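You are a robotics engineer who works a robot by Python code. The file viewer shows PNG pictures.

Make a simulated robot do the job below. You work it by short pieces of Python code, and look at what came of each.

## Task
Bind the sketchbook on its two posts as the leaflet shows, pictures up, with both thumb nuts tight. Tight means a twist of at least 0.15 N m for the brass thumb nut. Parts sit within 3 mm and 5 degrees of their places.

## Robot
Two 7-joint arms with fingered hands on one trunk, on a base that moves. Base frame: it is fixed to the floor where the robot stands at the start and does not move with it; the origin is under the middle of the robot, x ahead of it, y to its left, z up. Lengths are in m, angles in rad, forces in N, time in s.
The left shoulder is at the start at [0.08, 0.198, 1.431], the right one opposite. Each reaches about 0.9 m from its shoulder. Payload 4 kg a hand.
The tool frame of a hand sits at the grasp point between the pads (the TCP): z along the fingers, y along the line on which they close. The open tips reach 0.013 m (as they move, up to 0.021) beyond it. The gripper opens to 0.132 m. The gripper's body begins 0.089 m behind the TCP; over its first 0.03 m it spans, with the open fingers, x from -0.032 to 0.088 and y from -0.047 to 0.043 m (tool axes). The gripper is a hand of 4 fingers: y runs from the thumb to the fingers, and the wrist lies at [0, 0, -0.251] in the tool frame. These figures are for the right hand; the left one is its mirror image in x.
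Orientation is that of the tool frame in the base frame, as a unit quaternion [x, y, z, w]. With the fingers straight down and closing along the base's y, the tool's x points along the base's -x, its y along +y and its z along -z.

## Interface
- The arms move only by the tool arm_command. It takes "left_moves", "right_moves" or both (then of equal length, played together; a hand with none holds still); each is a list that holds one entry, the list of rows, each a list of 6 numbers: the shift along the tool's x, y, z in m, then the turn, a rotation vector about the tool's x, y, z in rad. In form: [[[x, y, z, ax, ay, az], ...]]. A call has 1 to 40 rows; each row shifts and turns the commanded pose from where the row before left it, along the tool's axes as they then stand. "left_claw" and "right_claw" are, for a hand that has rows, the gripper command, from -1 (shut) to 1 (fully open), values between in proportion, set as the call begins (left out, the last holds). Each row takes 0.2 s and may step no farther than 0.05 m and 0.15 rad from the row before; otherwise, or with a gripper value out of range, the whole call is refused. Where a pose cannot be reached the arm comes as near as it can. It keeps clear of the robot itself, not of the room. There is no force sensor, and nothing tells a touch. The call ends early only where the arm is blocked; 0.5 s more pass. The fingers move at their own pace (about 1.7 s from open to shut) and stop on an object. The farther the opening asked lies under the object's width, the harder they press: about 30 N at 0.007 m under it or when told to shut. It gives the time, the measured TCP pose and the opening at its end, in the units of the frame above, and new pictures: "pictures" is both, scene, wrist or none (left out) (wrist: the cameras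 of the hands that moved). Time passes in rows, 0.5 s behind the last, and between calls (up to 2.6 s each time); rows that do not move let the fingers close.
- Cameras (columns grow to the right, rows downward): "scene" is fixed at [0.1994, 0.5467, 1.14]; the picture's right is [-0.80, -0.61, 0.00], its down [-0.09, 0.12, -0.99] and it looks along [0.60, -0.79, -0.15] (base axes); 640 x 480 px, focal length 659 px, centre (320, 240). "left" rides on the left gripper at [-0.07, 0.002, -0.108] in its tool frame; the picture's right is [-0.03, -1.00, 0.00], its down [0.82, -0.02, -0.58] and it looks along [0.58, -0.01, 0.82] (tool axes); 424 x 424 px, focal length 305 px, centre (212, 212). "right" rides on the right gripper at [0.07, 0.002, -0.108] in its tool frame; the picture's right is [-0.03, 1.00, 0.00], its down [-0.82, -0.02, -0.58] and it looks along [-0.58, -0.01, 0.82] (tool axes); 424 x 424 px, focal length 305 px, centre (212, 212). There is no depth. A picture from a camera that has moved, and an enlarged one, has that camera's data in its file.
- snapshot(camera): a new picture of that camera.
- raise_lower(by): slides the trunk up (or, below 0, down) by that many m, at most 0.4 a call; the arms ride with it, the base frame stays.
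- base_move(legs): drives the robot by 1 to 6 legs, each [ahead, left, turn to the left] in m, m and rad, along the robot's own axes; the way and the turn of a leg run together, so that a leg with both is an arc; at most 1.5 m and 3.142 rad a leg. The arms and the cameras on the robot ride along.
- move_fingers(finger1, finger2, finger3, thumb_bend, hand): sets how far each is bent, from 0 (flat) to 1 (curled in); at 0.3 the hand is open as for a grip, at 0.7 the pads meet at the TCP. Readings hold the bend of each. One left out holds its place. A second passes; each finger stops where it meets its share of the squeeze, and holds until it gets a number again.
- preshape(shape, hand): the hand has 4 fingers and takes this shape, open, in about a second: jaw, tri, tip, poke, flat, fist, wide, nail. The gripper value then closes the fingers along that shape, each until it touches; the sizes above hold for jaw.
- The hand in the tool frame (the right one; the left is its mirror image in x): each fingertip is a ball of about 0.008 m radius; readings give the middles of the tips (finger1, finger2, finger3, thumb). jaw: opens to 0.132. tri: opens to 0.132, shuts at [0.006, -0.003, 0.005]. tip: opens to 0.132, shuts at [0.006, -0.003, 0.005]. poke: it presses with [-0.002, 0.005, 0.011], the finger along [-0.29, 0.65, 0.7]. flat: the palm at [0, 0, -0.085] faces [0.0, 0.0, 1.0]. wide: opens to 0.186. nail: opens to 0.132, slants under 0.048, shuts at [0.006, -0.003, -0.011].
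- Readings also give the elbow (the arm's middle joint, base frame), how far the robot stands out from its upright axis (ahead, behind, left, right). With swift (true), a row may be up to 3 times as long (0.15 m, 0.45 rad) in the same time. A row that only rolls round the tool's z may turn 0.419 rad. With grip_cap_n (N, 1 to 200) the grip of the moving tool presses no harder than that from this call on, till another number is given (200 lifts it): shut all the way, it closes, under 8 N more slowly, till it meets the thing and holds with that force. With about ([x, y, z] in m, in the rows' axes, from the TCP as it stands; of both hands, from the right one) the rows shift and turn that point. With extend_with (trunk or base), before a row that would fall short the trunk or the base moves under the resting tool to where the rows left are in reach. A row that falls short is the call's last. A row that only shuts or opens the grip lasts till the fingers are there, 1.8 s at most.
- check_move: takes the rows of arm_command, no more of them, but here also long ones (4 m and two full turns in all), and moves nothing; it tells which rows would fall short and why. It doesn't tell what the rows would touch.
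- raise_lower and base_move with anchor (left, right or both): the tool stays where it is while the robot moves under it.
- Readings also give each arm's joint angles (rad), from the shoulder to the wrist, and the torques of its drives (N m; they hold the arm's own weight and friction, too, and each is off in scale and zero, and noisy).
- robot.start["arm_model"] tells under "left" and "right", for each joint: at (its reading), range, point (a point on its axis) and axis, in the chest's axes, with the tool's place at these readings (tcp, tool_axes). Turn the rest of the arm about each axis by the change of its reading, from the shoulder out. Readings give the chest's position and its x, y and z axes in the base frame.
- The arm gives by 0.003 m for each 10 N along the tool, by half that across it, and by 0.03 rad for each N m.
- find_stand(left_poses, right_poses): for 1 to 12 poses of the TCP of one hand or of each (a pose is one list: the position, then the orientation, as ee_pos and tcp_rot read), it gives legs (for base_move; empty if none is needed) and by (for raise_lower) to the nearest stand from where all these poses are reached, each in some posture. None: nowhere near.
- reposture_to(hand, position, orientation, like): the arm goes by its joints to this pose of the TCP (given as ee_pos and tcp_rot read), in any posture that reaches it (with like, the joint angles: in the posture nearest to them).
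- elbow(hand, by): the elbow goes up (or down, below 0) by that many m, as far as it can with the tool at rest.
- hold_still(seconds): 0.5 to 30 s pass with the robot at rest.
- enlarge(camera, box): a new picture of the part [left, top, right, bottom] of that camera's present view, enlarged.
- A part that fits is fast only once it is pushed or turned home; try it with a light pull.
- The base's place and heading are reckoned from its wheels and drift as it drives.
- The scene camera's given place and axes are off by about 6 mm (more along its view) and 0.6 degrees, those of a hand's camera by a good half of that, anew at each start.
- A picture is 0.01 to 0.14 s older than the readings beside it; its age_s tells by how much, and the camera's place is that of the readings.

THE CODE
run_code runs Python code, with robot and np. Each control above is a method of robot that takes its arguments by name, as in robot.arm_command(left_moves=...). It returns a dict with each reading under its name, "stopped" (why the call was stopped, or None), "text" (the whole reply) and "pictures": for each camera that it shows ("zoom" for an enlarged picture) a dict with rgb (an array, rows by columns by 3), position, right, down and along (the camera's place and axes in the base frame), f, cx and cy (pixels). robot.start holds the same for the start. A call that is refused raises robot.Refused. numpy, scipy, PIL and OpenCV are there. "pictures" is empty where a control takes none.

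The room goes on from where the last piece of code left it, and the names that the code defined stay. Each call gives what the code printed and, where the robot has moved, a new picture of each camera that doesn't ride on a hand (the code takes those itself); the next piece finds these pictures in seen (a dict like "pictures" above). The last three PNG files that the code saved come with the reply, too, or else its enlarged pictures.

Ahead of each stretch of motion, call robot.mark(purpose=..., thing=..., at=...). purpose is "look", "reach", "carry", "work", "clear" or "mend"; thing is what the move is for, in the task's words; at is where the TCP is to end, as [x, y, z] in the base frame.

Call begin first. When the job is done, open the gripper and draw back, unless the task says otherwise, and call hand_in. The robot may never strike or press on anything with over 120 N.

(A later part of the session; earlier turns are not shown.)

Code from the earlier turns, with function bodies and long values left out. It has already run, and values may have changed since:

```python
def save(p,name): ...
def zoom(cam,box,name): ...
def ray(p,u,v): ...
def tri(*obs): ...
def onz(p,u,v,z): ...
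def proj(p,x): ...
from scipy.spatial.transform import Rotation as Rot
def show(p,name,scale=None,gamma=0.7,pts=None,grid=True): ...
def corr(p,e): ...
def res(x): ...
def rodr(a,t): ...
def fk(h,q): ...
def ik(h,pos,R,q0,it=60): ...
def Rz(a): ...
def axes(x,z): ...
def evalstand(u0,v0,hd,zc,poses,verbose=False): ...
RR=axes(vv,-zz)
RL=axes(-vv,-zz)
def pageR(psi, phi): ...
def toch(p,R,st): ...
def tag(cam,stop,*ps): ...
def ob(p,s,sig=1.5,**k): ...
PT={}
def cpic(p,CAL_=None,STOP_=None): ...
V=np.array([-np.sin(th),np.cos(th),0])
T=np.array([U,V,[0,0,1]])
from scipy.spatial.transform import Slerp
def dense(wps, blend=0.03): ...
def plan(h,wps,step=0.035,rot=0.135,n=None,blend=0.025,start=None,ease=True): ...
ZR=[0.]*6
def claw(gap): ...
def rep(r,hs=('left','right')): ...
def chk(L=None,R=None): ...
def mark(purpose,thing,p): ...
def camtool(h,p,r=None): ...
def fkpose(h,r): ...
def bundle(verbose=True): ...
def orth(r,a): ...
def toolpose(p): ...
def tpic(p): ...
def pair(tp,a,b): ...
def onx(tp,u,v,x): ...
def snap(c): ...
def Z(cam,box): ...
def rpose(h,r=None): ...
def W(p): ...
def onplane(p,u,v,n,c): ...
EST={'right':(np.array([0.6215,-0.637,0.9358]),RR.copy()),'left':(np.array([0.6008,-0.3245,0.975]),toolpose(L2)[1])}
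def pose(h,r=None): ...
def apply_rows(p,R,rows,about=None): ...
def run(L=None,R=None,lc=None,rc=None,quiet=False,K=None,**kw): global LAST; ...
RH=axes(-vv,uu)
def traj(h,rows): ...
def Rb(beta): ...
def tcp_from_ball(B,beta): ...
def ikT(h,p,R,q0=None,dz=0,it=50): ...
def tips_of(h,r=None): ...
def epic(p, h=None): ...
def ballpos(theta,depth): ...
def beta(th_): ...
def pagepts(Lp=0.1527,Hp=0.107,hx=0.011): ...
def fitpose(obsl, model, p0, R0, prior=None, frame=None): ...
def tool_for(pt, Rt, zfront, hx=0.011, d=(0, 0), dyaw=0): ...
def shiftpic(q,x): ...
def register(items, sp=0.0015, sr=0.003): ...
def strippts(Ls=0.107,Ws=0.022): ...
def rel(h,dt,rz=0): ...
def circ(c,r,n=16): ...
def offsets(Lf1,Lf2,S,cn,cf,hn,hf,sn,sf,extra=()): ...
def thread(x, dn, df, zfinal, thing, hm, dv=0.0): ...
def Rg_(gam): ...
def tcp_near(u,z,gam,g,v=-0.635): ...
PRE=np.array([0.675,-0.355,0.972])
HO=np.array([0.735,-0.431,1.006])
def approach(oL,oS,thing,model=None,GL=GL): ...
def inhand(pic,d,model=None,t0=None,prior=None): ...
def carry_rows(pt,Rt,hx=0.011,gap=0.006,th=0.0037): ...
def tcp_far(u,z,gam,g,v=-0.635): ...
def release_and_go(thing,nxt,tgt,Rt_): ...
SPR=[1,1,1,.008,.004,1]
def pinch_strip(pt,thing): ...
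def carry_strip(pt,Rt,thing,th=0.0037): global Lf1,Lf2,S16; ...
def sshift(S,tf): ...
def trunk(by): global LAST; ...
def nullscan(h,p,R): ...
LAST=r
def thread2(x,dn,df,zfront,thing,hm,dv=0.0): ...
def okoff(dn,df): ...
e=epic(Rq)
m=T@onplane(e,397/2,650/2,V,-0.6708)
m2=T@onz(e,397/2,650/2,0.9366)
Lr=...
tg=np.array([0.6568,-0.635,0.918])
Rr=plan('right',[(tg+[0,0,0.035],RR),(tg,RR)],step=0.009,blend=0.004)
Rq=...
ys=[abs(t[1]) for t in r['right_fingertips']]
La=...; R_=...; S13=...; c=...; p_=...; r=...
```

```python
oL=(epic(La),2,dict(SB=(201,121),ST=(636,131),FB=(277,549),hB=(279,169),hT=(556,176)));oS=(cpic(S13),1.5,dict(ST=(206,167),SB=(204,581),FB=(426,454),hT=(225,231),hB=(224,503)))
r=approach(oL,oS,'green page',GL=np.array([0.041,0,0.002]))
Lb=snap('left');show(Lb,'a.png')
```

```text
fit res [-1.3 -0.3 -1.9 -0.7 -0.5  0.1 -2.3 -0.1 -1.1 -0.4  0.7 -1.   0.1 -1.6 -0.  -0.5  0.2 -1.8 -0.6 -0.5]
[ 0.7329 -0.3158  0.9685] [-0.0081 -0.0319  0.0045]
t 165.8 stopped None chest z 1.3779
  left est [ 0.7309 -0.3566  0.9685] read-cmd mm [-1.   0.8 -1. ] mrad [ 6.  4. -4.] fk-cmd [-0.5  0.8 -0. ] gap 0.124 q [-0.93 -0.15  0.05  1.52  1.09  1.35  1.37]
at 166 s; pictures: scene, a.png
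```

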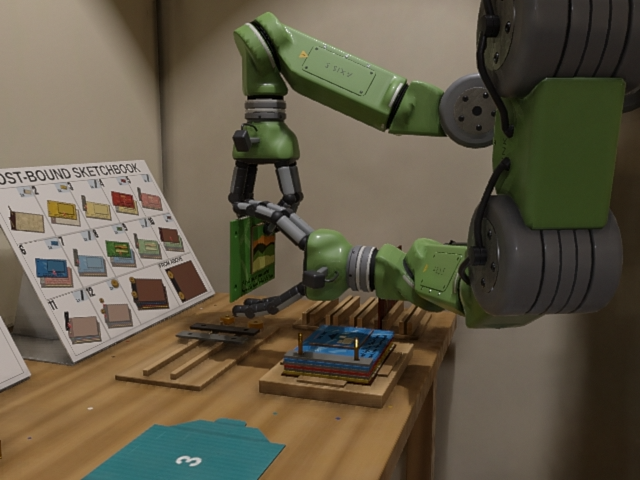

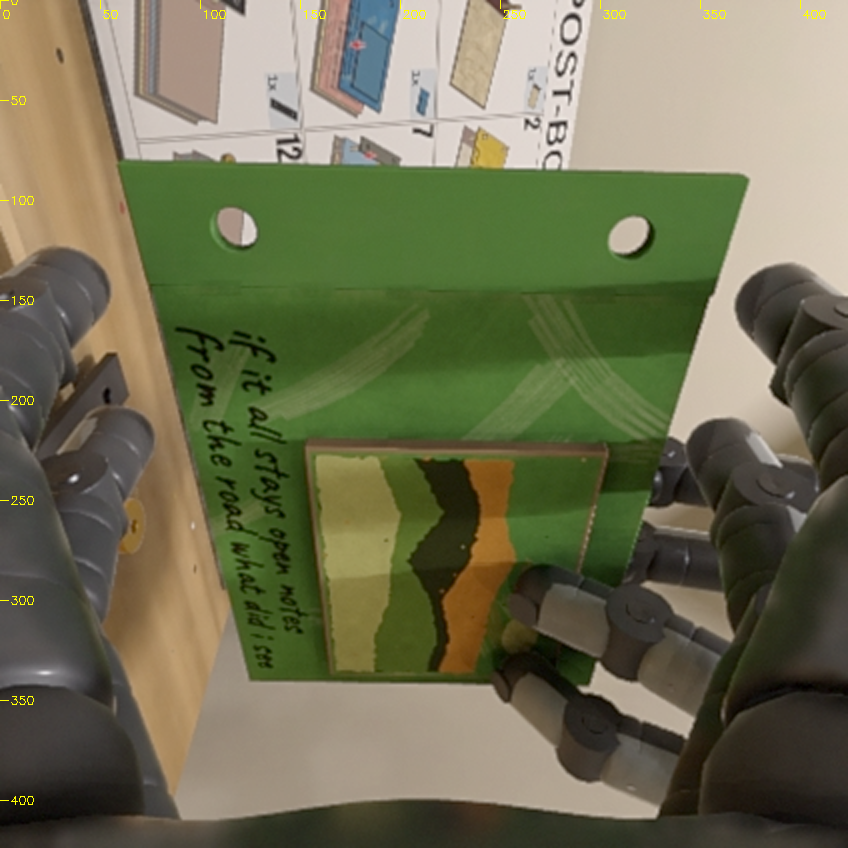

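```python
pt,Rt=inhand(Lb,dict(SB=(120,160),ST=(749,177),FB=(250,679),hB=(234,228),hT=(631,236)))
```

```text
fit res [ 0.1  0.2 -0.2 -0.6 -0.2 -0.1 -0.  -0.1  0.2  0.7]
[-0.0414 -0.0012  0.0023] [ 0.0096 -0.0018 -0.0012]
at 166 s; pictures: none, as the robot has not moved
```

```python
r=run([ZR],lc=-1,grip_cap_n=12)
Lc=snap('left');show(Lc,'a.png')
```

```text
t 167.1 stopped None chest z 1.3779
  left est [ 0.7307 -0.3563  0.9684] read-cmd mm [-0.6  1.  -0.4] mrad [ 4.  3. -3.] fk-cmd [-0.6  0.7  0.3] gap 0.1074 q [-0.93 -0.15  0.05  1.52  1.09  1.35  1.37]
at 167 s; pictures: scene, a.png
```

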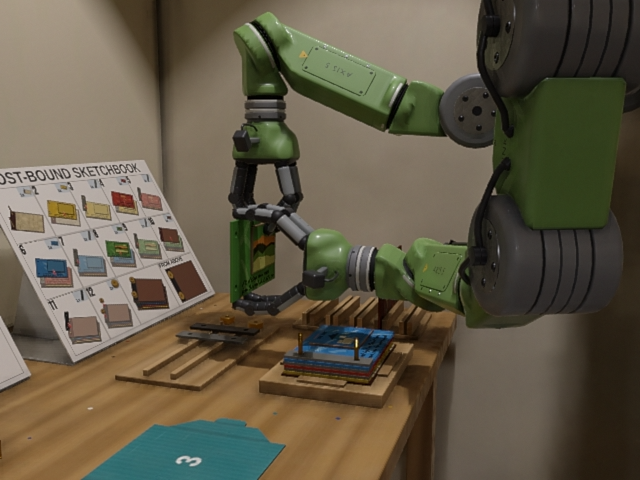

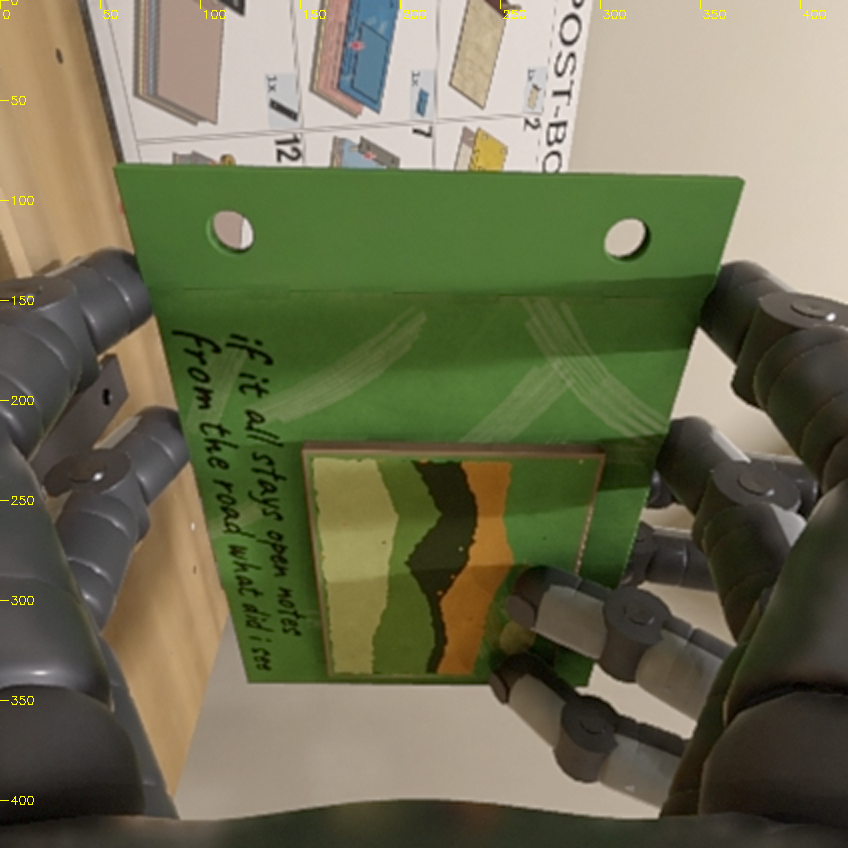

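```python
pt,Rt=inhand(Lc,dict(SB=(116,164),ST=(744,179),FB=(247,682),hB=(230,231),hT=(627,238)))
rowsL,tg=carry_rows(pt,Rt)
rowsR=[ZR,ZR]+plan('right',[([0.735,-0.47,1.028],RR),([0.725,-0.55,1.02],RR),([0.66,-0.625,1.0],RR)],step=0.03)
c=chk([ZR]*6+rowsL,rowsR) if False else None
print(LAST['right_joint angles'],LAST['right_elbow'] if 'right_elbow' in LAST else [k for k in LAST])
print(len(rowsL),len(rowsR),tg)
```

```text
fit res [-0.1 -0.1 -0.2 -0.5  0.1 -0.   0.1 -0.1  0.2  0.8]
[-0.041  -0.0006  0.0022] [ 0.0009 -0.0004 -0.001 ]
[-0.312, -0.002, 1.098, 0.894, 2.046, 2.635, 2.15] [0.5628, -0.297, 1.1644]
16 11 [ 0.5929 -0.3196  0.9041]
at 167 s; pictures: none, as the robot has not moved
```

```python
rowsR=[ZR,ZR]+plan('right',[([0.735,-0.47,1.028],RR),([0.725,-0.55,1.02],RR),([0.66,-0.625,1.0],RR)],step=0.03)
c=chk([ZR]*6+rowsL,rowsR)
print(nullscan('right',[0.66,-0.625,1.0],RR));print(nullscan('right',[0.581,-0.637,0.925],RR))
print(ikT('right',[0.66,-0.625,1.0],RR)[0],ikT('right',[0.581,-0.637,0.925],RR)[0])
if 'every row is in reach' in c['text']:
    mark('carry','green page',tg)
    r=run([ZR]*6+rowsL,rowsR,rc=claw(0.020))
    Lf1=Z('left',[45,30,145,130]);Lf2=Z('left',[280,35,380,135]);show(Lf1,'a.png');show(Lf2,'b.png');S16=Z('scene',[270,305,390,395]);show(S16,'c.png')
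```

```text
every row is in reach
left fingertips at the last pose, as now bent (base frame): [[0.603, -0.115, 0.897], [0.614, -0.149, 0.897], [0.729, -0.11, 0.897], [0.717, -0.076, 0.897]]
right fingertips at the last pose, as now bent (base frame): [[0.829, -0.359, 0.996], [0.84, -0.394, 0.995], [0.823, -0.399, 0.995], [0.811, -0.366, 0.996]]
[array([ 0.16, -0.3 ,  1.38,  0.88,  2.11,  2.56,  1.74]), array([ 0.16, -0.2 ,  1.14,  1.1 ,  1.9 ,  2.81,  1.53])]
[array([ 0.27, -0.7 ,  1.5 ,  0.95,  2.38,  2.17,  1.9 ]), array([ 0.27, -0.6 ,  1.29,  1.14,  2.29,  2.31,  1.81]), array([ 0.27, -0.5 ,  1.1 ,  1.3 ,  2.2 ,  2.44,  1.72]), array([ 0.27, -0.4 ,  0.91,  1.45,  2.11,  2.56,  1.63]), array([ 0.27, -0.3 ,  0.73,  1.58,  2.  ,  2.69,  1.52]), array([ 0.27, -0.2 ,  0.54,  1.71,  1.88,  2.82,  1.4 ])]
[ 0.1585 -0.3441  1.4969  0.7543  2.1917  2.455   1.8279] [ 0.2729 -0.5748  1.2403  1.1833  2.2703  2.3454  1.7921]
t 172.7 stopped None chest z 1.3756
  left est [ 0.5929 -0.3195  0.9042] read-cmd mm [-0.1  0.4  0.3] mrad [ 2. -7.  3.] fk-cmd [-0.8  1.4 -0.6] gap 0.105 q [-0.56 -0.29  0.57  1.7   2.04  2.63 -0.33]
  right est [ 0.6601 -0.6253  1.0005] read-cmd mm [ 0.4 -1.1  1.8] mrad [ 0. -0.  7.] fk-cmd [-0.7  2.1  1.4] gap 0.0197 q [ 0.16 -0.31  1.4   0.87  2.1   2.57  1.74]
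at 173 s; pictures: scene, a.png, b.png, c.png
```

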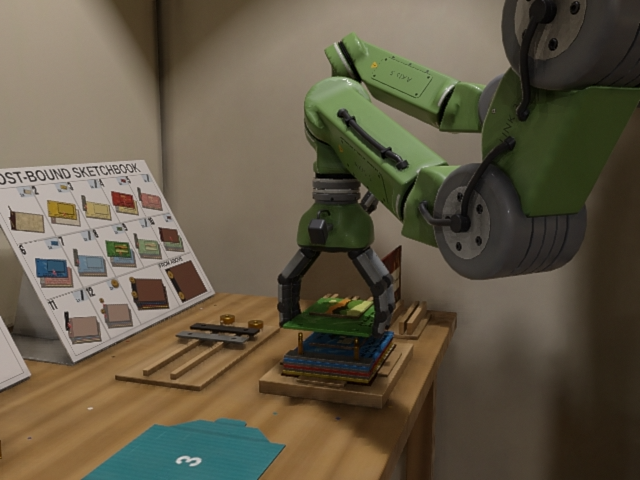

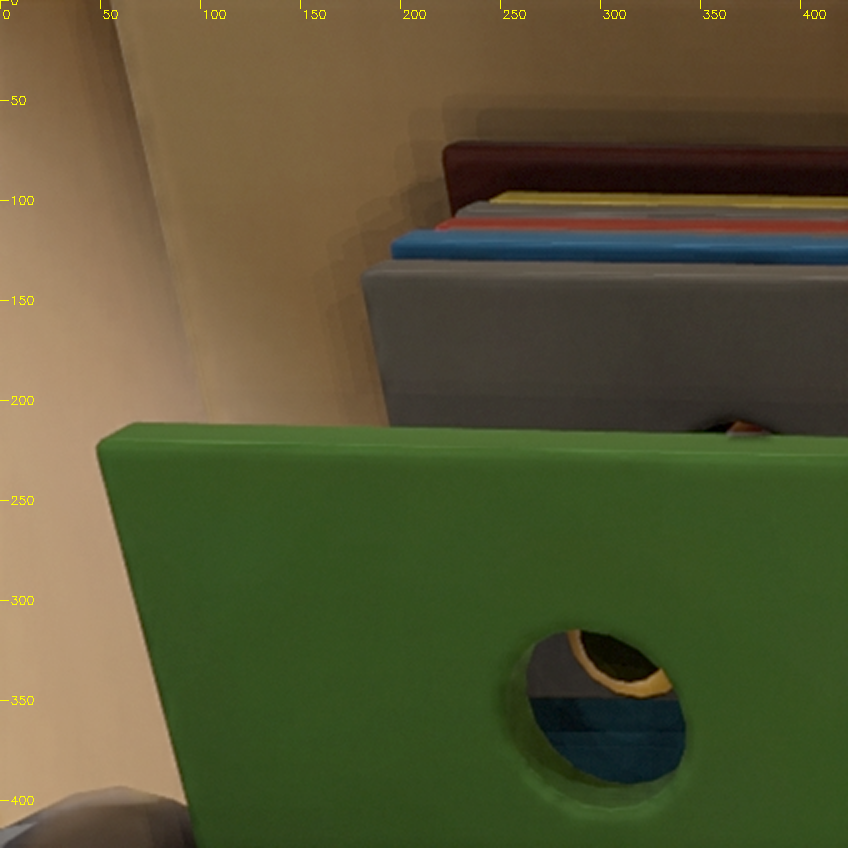

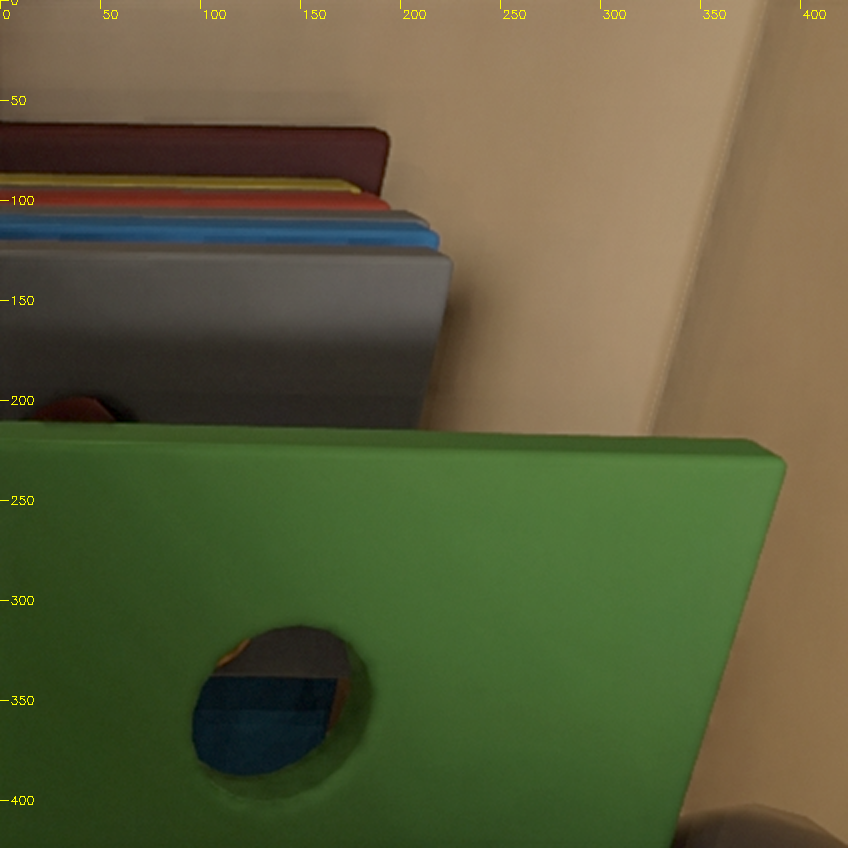

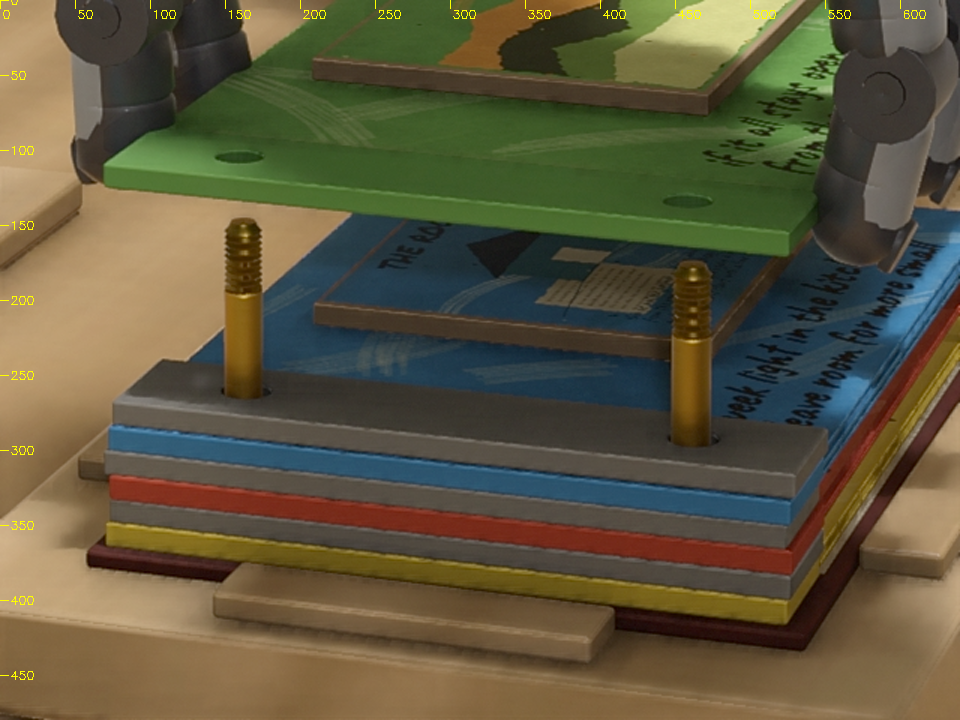

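```python
print(PT)
x,dn,df,e1,e2=offsets(Lf1,Lf2,sshift(S16,(243,221)),(442,153),(390,137),(595,722),(283,714),(688,201),(239,156.5))
print(x)
for k,e in (('ntip',e1),('ftip',e2)): print(k,np.array(proj(e,T.T@PT[k]))*2 if False else None)
```

```text
{'nfoot': array([ 0.6212, -0.0951,  0.8418]), 'ffoot': array([ 0.6891, -0.0722,  0.8417]), 'cNL': array([ 0.5968, -0.0891,  0.8413]), 'cFL': array([ 0.7047, -0.0527,  0.8413]), 'pN': array([ 0.6073, -0.1114,  0.8419]), 'pF': array([ 0.7101, -0.0767,  0.8417]), 'cFR': array([ 0.755 , -0.2027,  0.8415]), 'nutN': array([ 0.8847, -0.2054,  0.841 ]), 'nutF': array([ 0.9436, -0.2018,  0.8412]), 'barN': array([ 0.8633, -0.1599,  0.8427]), 'barF': array([ 0.9313, -0.1371,  0.8423]), 's4N': array([ 0.8497, -0.12  ,  0.8416]), 's4F': array([ 0.9174, -0.0973,  0.8415]), 's3N': array([ 0.836 , -0.0803,  0.8417]), 's3F': array([ 0.9042, -0.058 ,  0.8414]), 's2N': array([ 0.8231, -0.0409,  0.8413]), 'trayNR': array([ 0.8632, -0.2396,  0.8273]), 'redhole': array([ 0.8292, -0.2772,  0.919 ]), 'greenhole': array([ 0.7916, -0.2899,  0.9189]), 'covhole': array([ 0.7183, -0.3144,  0.9223]), 'bluehole': array([ 0.6784, -0.3278,  0.9188]), 'yelhole': array([ 0.7537, -0.3025,  0.919 ]), 'ntip': array([ 0.6212, -0.0951,  0.8922]), 'ftip': array([ 0.6891, -0.0722,  0.8923]), 'pFR': array([ 0.7521, -0.2014,  0.8417]), 'pNR': array([ 0.6492, -0.2361,  0.8419]), 'cNR': array([ 0.6477, -0.2399,  0.8415]), 'gdot': array([ 0.6675, -0.2729,  0.8209]), 'redTL': array([ 0.8252, -0.2672,  0.937 ]), 'greenTL': array([ 0.7875, -0.2797,  0.9369]), 'yelTL': array([ 0.7497, -0.2925,  0.9371]), 'covTL': array([ 0.714 , -0.3012,  0.9429]), 'blueTL': array([ 0.6745, -0.3176,  0.9369]), 'redTR': array([ 0.874 , -0.411 ,  0.9368]), 'greenTR': array([ 0.8368, -0.4246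,  0.9365]), 'yelTR': array([ 0.7988, -0.4371,  0.9368]), 'covTR': array([ 0.7645, -0.4516,  0.9434]), 'blueTR': array([ 0.7234, -0.462 ,  0.9372]), 'blueBL': array([ 0.6771, -0.3172,  0.8296]), 'covBL': array([ 0.714 , -0.3017,  0.8295]), 'greenPL': array([ 0.8024, -0.3344,  0.9224]), 'redPL': array([ 0.8402, -0.3216,  0.9224]), 'yelPL': array([ 0.7646, -0.3468,  0.9226]), 'yelPR': array([ 0.7915, -0.4276,  0.9226])}
scene shift px [3.7983 1.4491]
  reg shift mm [ 1.3 -0.9 -0. ] mrad [-0.6 -1.8 -6.9] res [ 0.1 -1.6  0.   1.7]
near hole - post [ 1.  -0.6  9.8] [0.0002, 0.0002] far [ 1.  -0.9 10. ] [0.0, 0.0]
[ 0.0015 -0.0005 -0.     -0.     -0.0019 -0.0069]
ntip None
ftip None
at 173 s; pictures: none, as the robot has not moved
```

```python
assert okoff(dn,df)
r=thread2(x,dn,df,0.870,'green page',pt+Rt@np.array([0.011,0,0]))
S17=Z('scene',[270,305,390,395]);show(S17,'c.png')
```

```text
t 174.5 stopped None chest z 1.3755
  left est [ 0.5931 -0.3193  0.8722] read-cmd mm [-0.7  1.6  0. ] mrad [-3. -6. -2.] fk-cmd [-0.9  2.1 -0.5] gap 0.1046 q [-0.56 -0.24  0.43  1.73  2.19  2.45 -0.18]
at 174 s; pictures: scene, c.png
```

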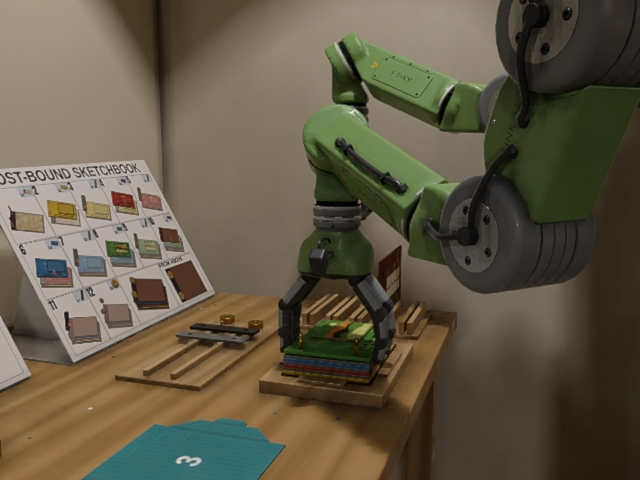

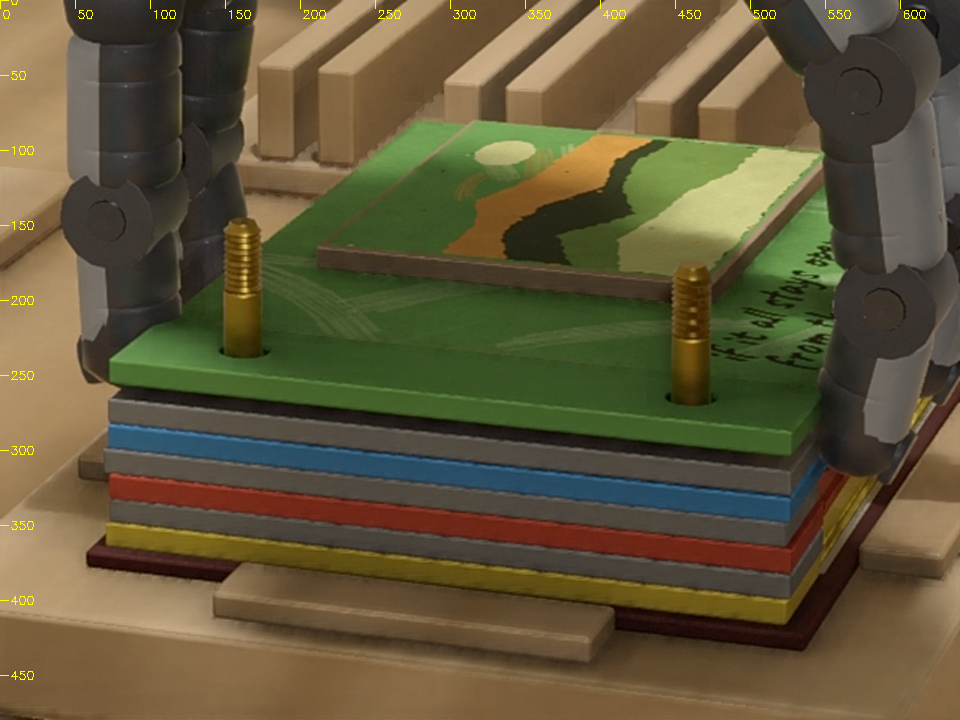

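```python
RS=RL@Rz(0.003)
S=release_and_go('green page','fourth spacer strip',[0.8046,-0.3687,0.8425],RS)
show(S,'c.png');Ls=snap('left');show(Ls,'a.png');print(pose('left')[0])
```

```text
every row is in reach
left fingertips at the last pose, as now bent (base frame): [[0.809, -0.096, 0.836], [0.821, -0.13, 0.837], [0.951, -0.086, 0.837], [0.94, -0.052, 0.836]]
t 178.9 stopped None chest z 1.3766
  left est [ 0.8046 -0.3688  0.8423] read-cmd mm [ 0.8 -1.4 -0.9] mrad [5. 1. 2.] fk-cmd [-1.  -0.4 -0.1] gap 0.1214 q [-0.35  0.56  0.09  0.94  2.51  1.94 -0.08]
[ 0.8046 -0.3688  0.8423]
at 179 s; pictures: scene, c.png, a.png
```

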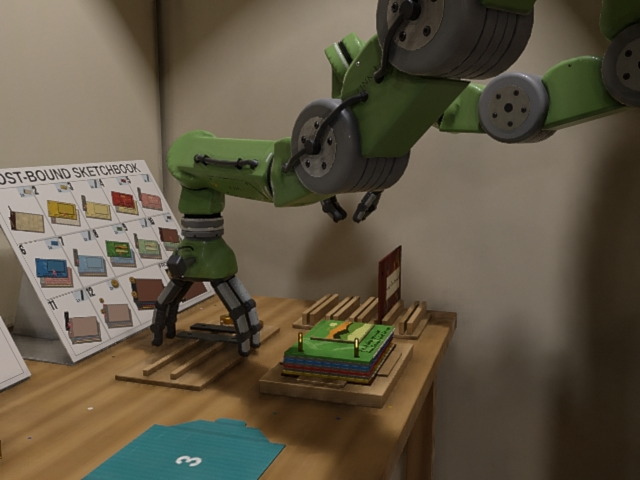

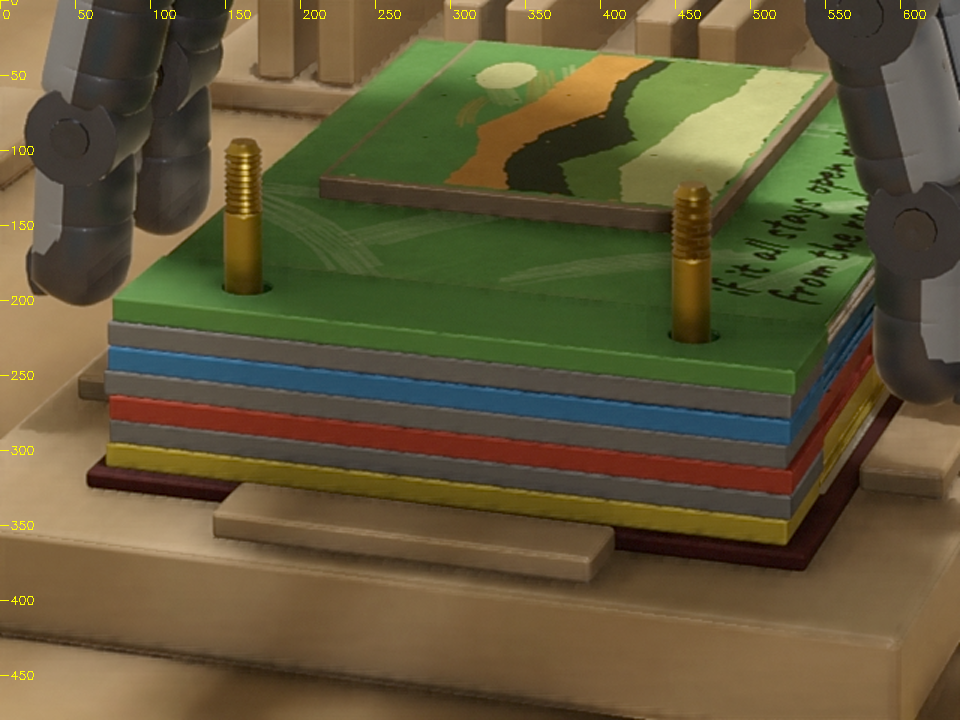

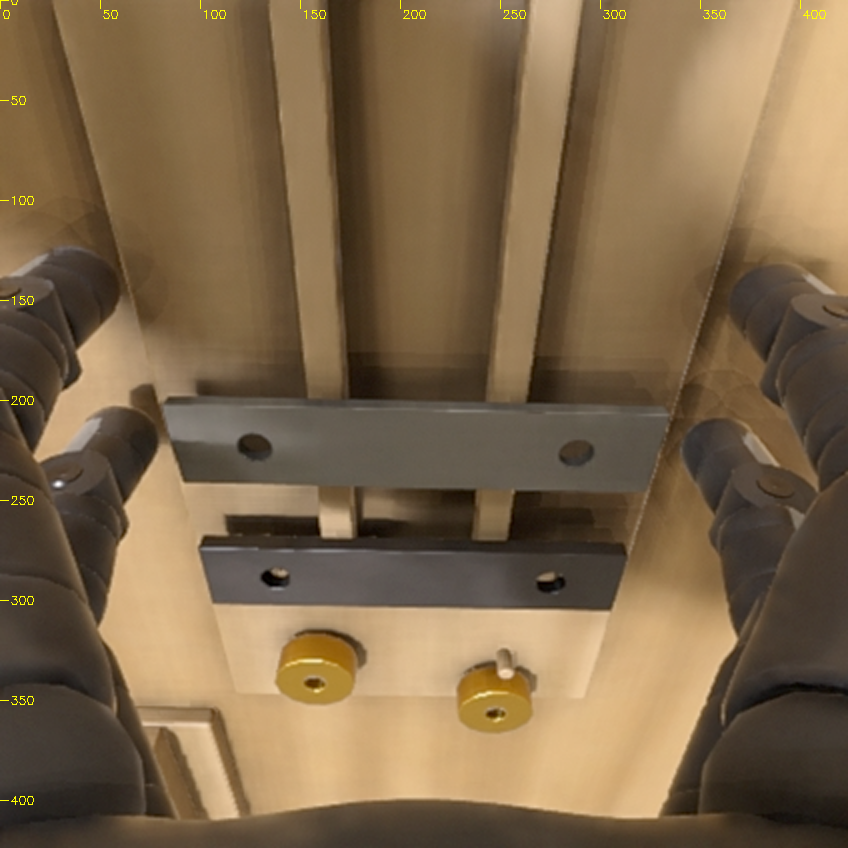

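```python
print(strippts(),SPR)
Nz1=Z('left',[125,295,205,375]);show(Nz1,'a.png');Nz2=Z('left',[210,305,290,385]);show(Nz2,'b.png')
Nz1e,Nz2e=epic(Nz1),epic(Nz2);Lse=epic(Ls)
```

```text
{'ST': [-0.011, 0.0535, 0], 'SB': [-0.011, -0.0535, 0], 'FT': [0.011, 0.0535, 0], 'FB': [0.011, -0.0535, 0], 'hT': [0, 0.0359, 0], 'hB': [0, -0.0359, 0]} [1, 1, 1, 0.008, 0.004, 1]
at 179 s; pictures: a.png, b.png
```

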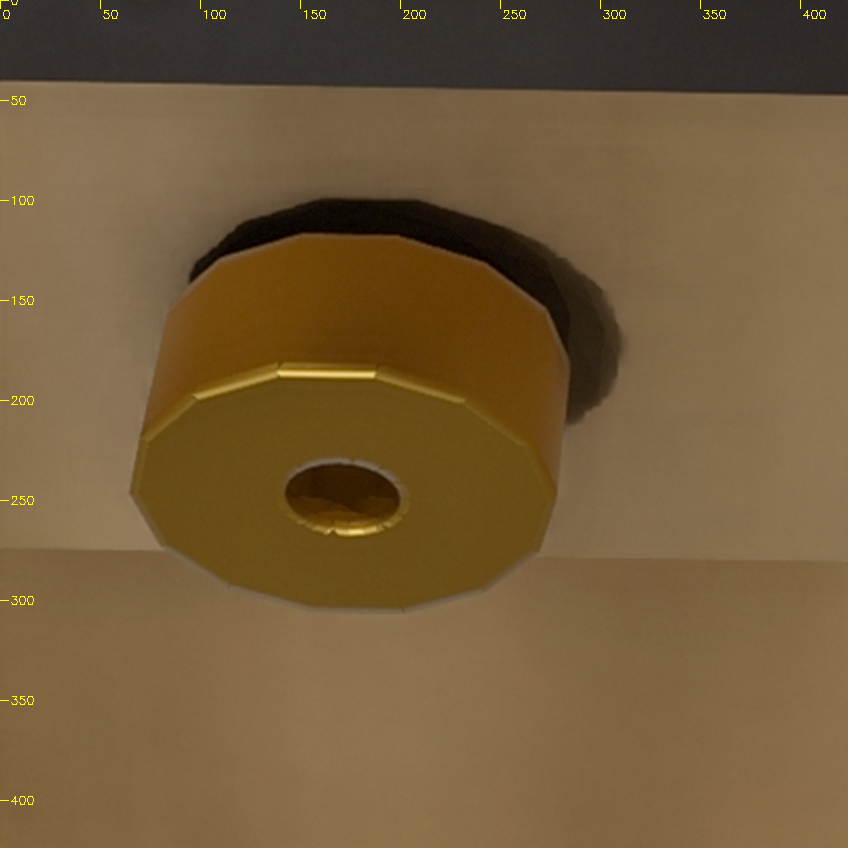

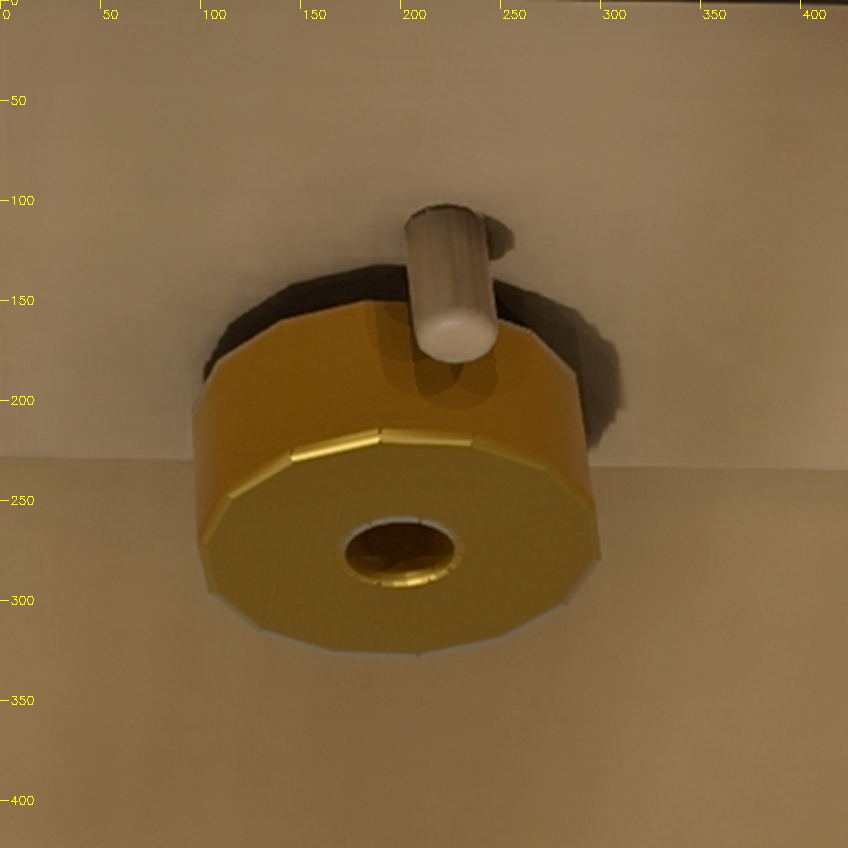

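```python
pt,Rt=inhand(Ls,dict(SB=(163,404),ST=(668,414),FB=(185,482),FT=(645,491),hB=(254,446),hT=(576,452)),strippts(),[0.018,0,0.003],SPR)
d=np.array([pt[0]-0.018,pt[1],pt[2]-0.002]);print(d)
if np.abs(d).max()<0.004:
    pinch_strip(pt,'fourth spacer strip')
    Ls2=snap('left');show(Ls2,'a.png')
```

```text
fit res [ 0.2 -0.4 -0.1 -0.4 -0.2  0.3 -0.4  0.1  0.   0.2  0.4  0.2 -0.   0.  -0.   0.2 -0.1 -0. ]
[0.0172 0.0011 0.0002] [ 0.0015 -0.0003 -0.0012]
[-0.0008  0.0011 -0.0018]
off [-0.0008  0.0011 -0.0018]
t 181.3 stopped None chest z 1.3765
  left est [ 0.8047 -0.3691  0.8571] read-cmd mm [ 0.9 -0.7 -0.5] mrad [ 1. -1.  1.] fk-cmd [-1.9 -0.3  0.3] gap 0.0922 q [-0.35  0.54  0.13  0.98  2.47  2.02 -0.12]
[[-0.0181, 0.0508, 0.0056], [0.0175, 0.0587, 0.0042], [0.018, -0.0589, 0.0042], [-0.018, -0.051, 0.005]]
at 181 s; pictures: scene, a.png
```

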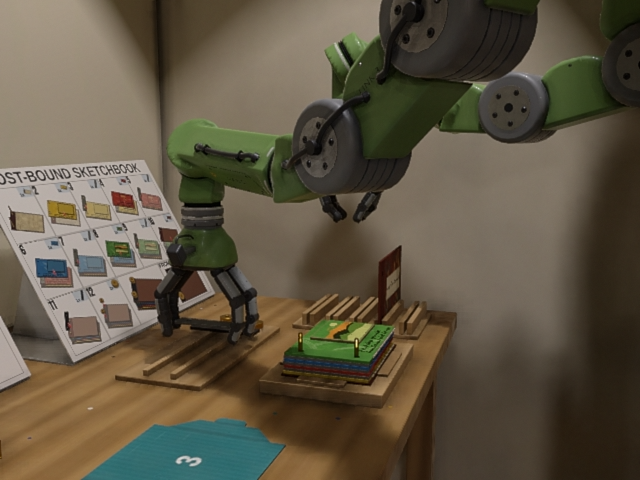

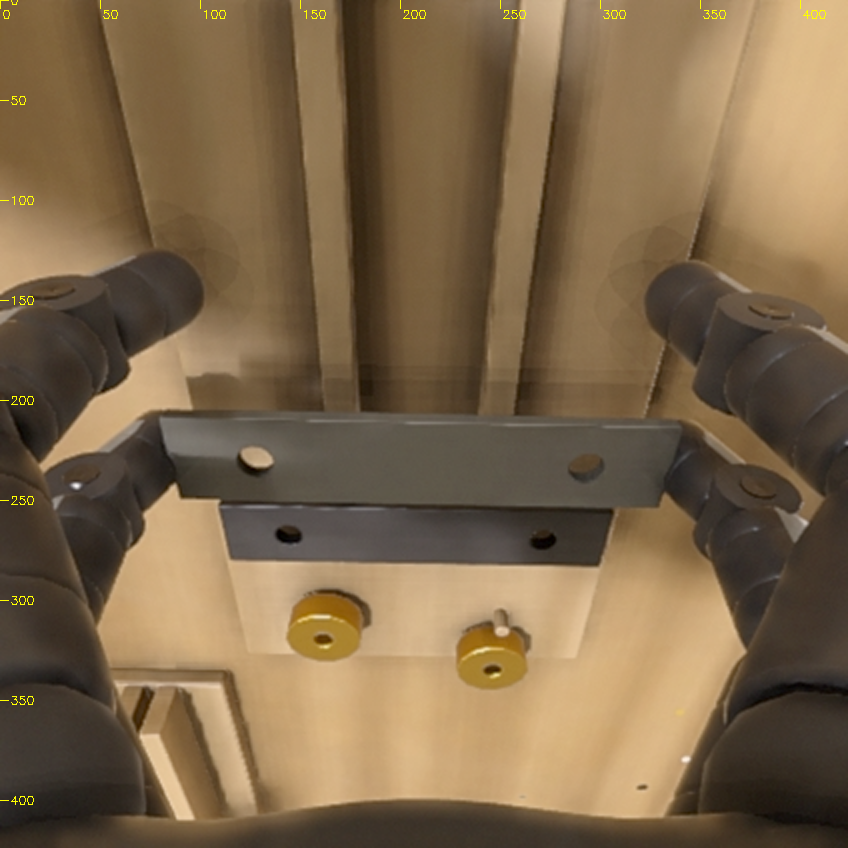

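```python
pt,Rt=inhand(Ls2,dict(SB=(160,418),ST=(681,428),FB=(182,496),FT=(658,507),hB=(255,460),hT=(586,467)),strippts(),[0.018,0,0.003],SPR)
S=Z('scene',[140,290,280,370]);show(S,'c.png')
```

```text
fit res [ 0.2 -0.7  0.4 -0.2  0.3  0.7 -1.  -0.1 -0.5  0.3  0.5  0.2 -0.  -0.  -0.   0.3 -0.   0. ]
[ 0.0172 -0.0001 -0.005 ] [ 0.0023 -0.0002  0.    ]
at 181 s; pictures: c.png
```

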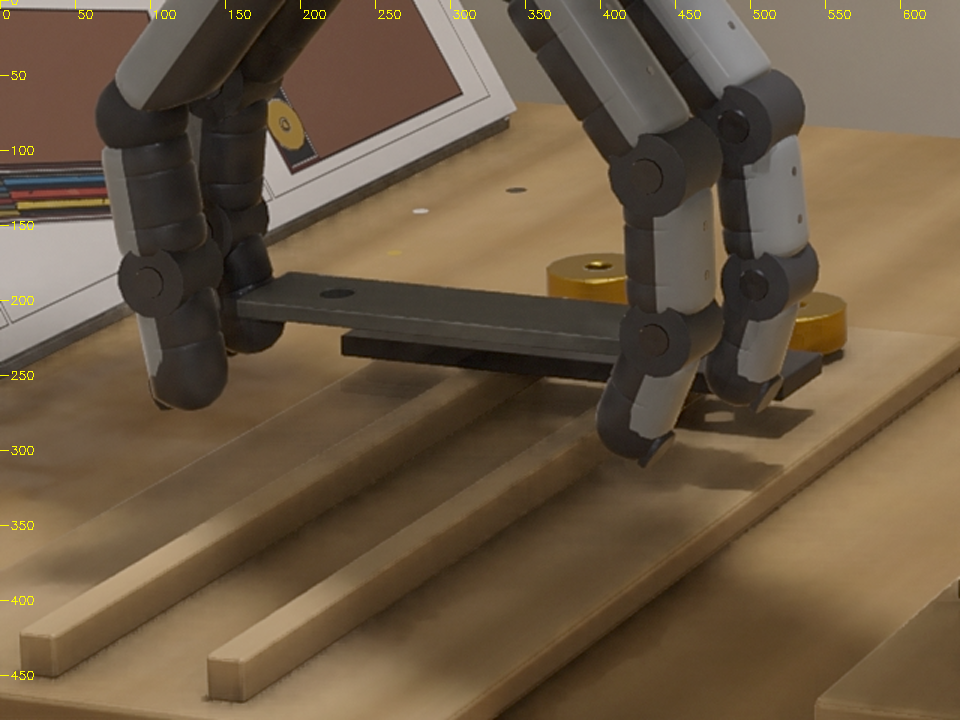

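```python
carry_strip(pt,Rt,'fourth spacer strip')
```

```text
t 184.1 stopped None chest z 1.3766
  left est [ 0.5924 -0.2722  0.8969] read-cmd mm [-0.6 -1.1 -0.3] mrad [-7.  0.  2.] fk-cmd [-0.9  0.3  0.3] gap 0.0864 q [-0.44 -0.38  0.55  1.81  2.09  2.59 -0.41]
at 184 s; pictures: scene, a.png, b.png, c.png
```

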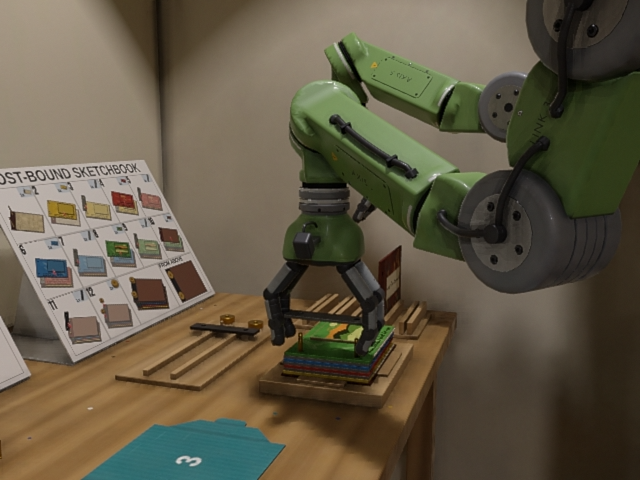

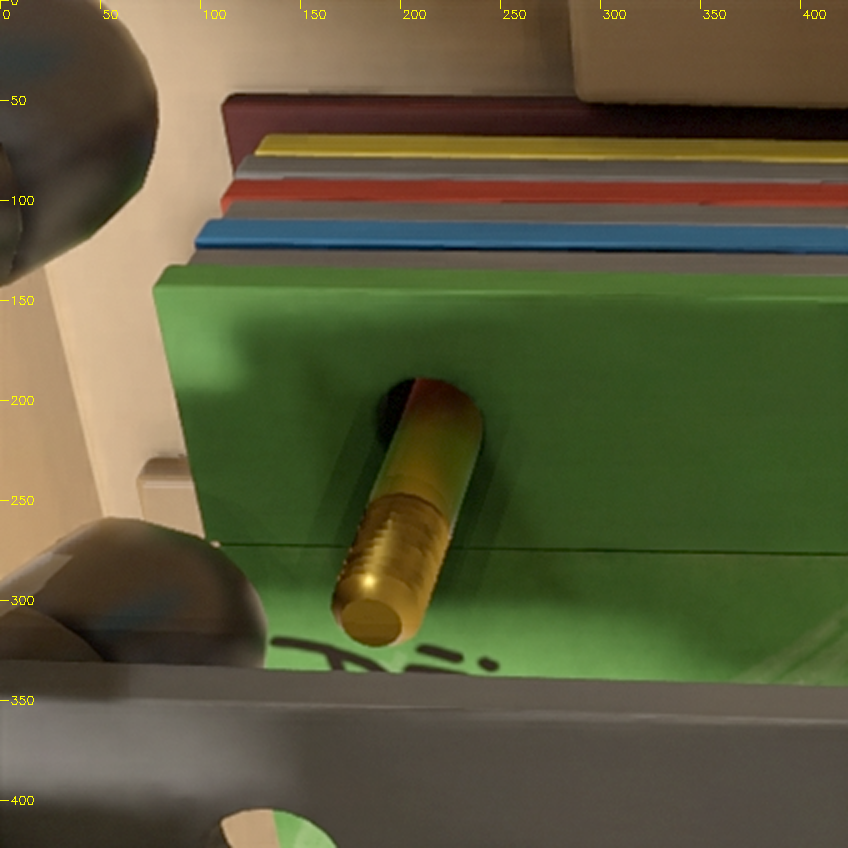

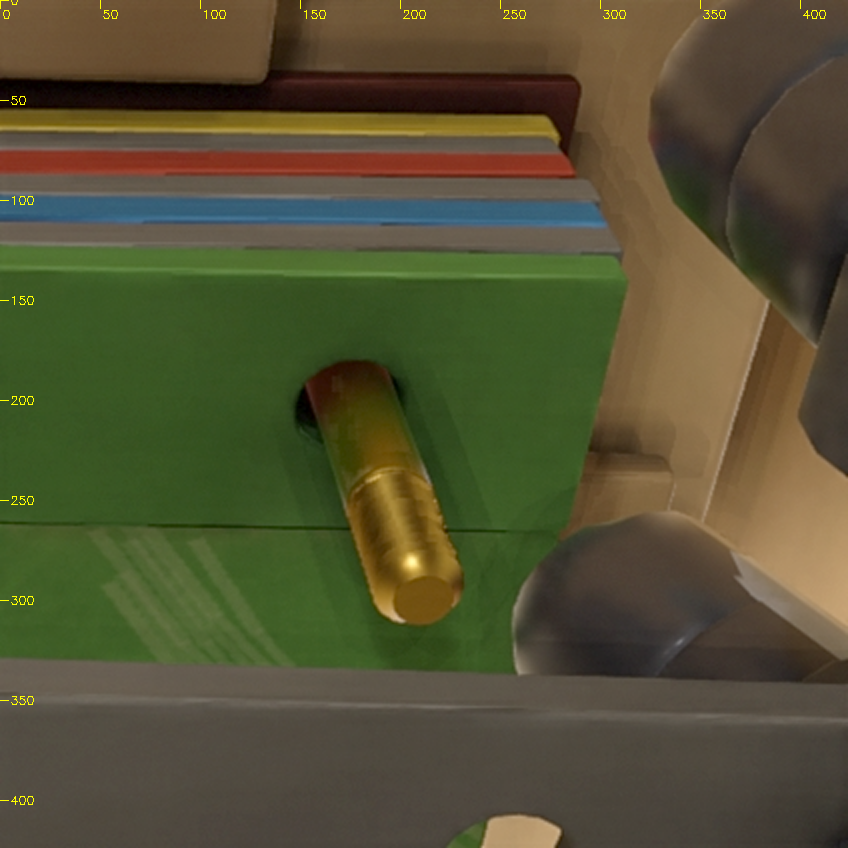

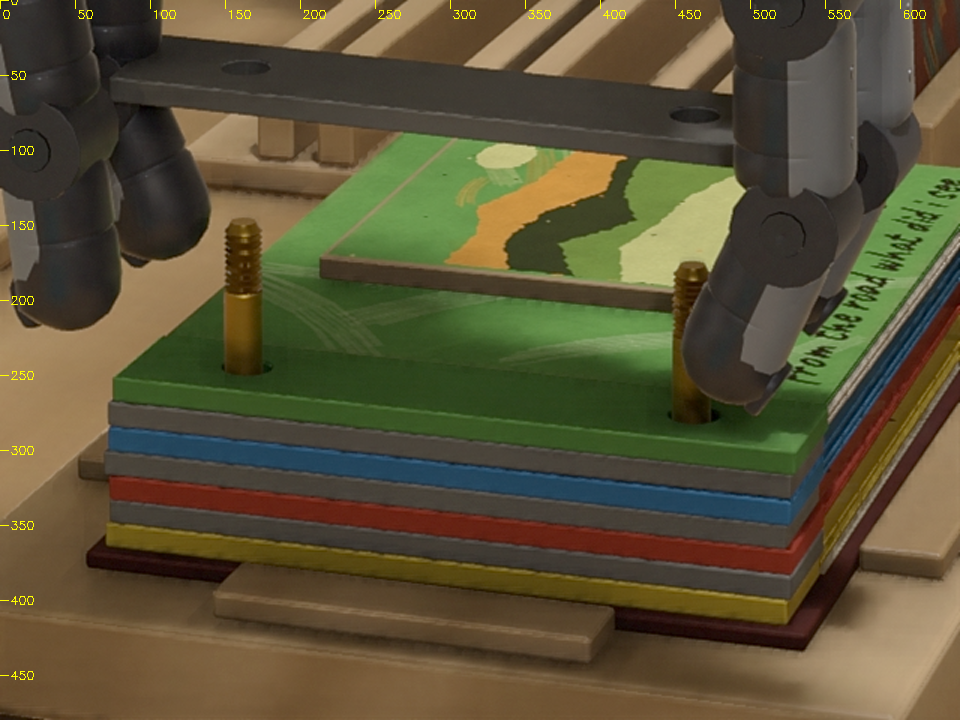

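```python
Ls3=snap('left');show(Ls3,'a.png');print(LAST['left_fingertips'],{k:v for k,v in LAST.items() if 'bend' in k or 'finger' in k})
S=Z('scene',[255,265,405,377]);show(S,'c.png')
```

```text
[[-0.0178, 0.0518, 0.0048], [0.018, 0.0505, 0.0049], [0.0181, -0.0511, 0.0049], [-0.0172, -0.0519, 0.0052]] {'left_finger_gap': 0.0864, 'left_bend': [0.44, 0.44, 0.44, 0.44], 'left_fingertips': [[-0.0178, 0.0518, 0.0048], [0.018, 0.0505, 0.0049], [0.0181, -0.0511, 0.0049], [-0.0172, -0.0519, 0.0052]], 'right_finger_gap': 0.0197, 'right_bend': [0.64, 0.64, 0.64, 0.64], 'right_fingertips': [[0.0175, 0.0182, 0.0053], [-0.0183, 0.0176, 0.0044], [-0.0176, -0.0188, 0.0048], [0.0182, -0.017, 0.0056]]}
at 184 s; pictures: a.png, c.png
```

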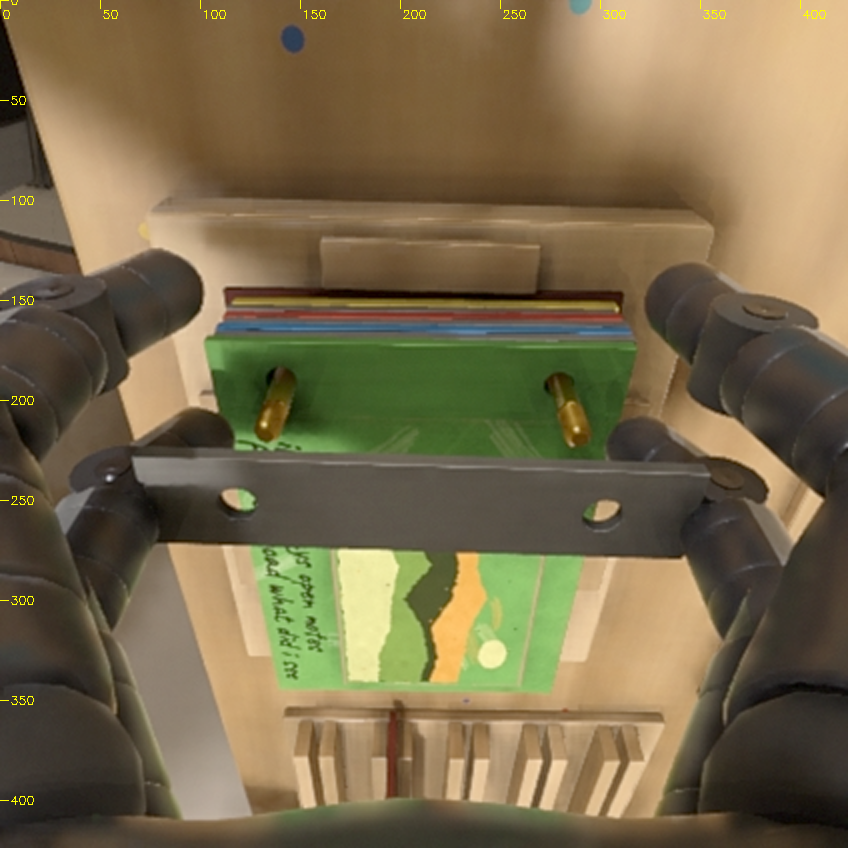

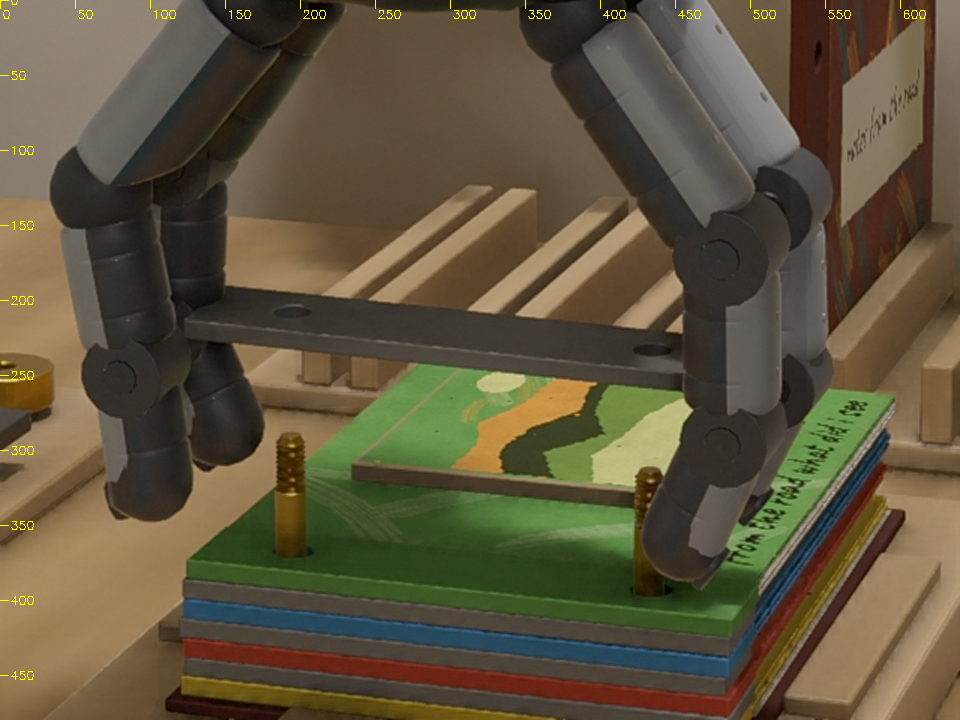

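```python
pt,Rt=inhand(Ls3,dict(SB=(133,458),ST=(711,472),FB=(163,541),FT=(681,557),hB=(238,503),hT=(603,514)),strippts(),[0.018,0,-0.02],[1,1,1,0.008,0.05,1])
Lf1=Z('left',[75,165,185,275]);Lf2=Z('left',[240,170,350,280]);show(Lf1,'a.png');show(Lf2,'b.png')
```

```text
fit res [ 0.6 -0.3 -0.1  0.4 -1.1  0.3 -0.7 -0.9  0.2  0.6  0.9 -0.1 -0.  -0.   0.   1.   0.   0. ]
[ 0.0169 -0.0004 -0.0194] [0.0082 0.0013 0.0033]
at 184 s; pictures: a.png, b.png
```

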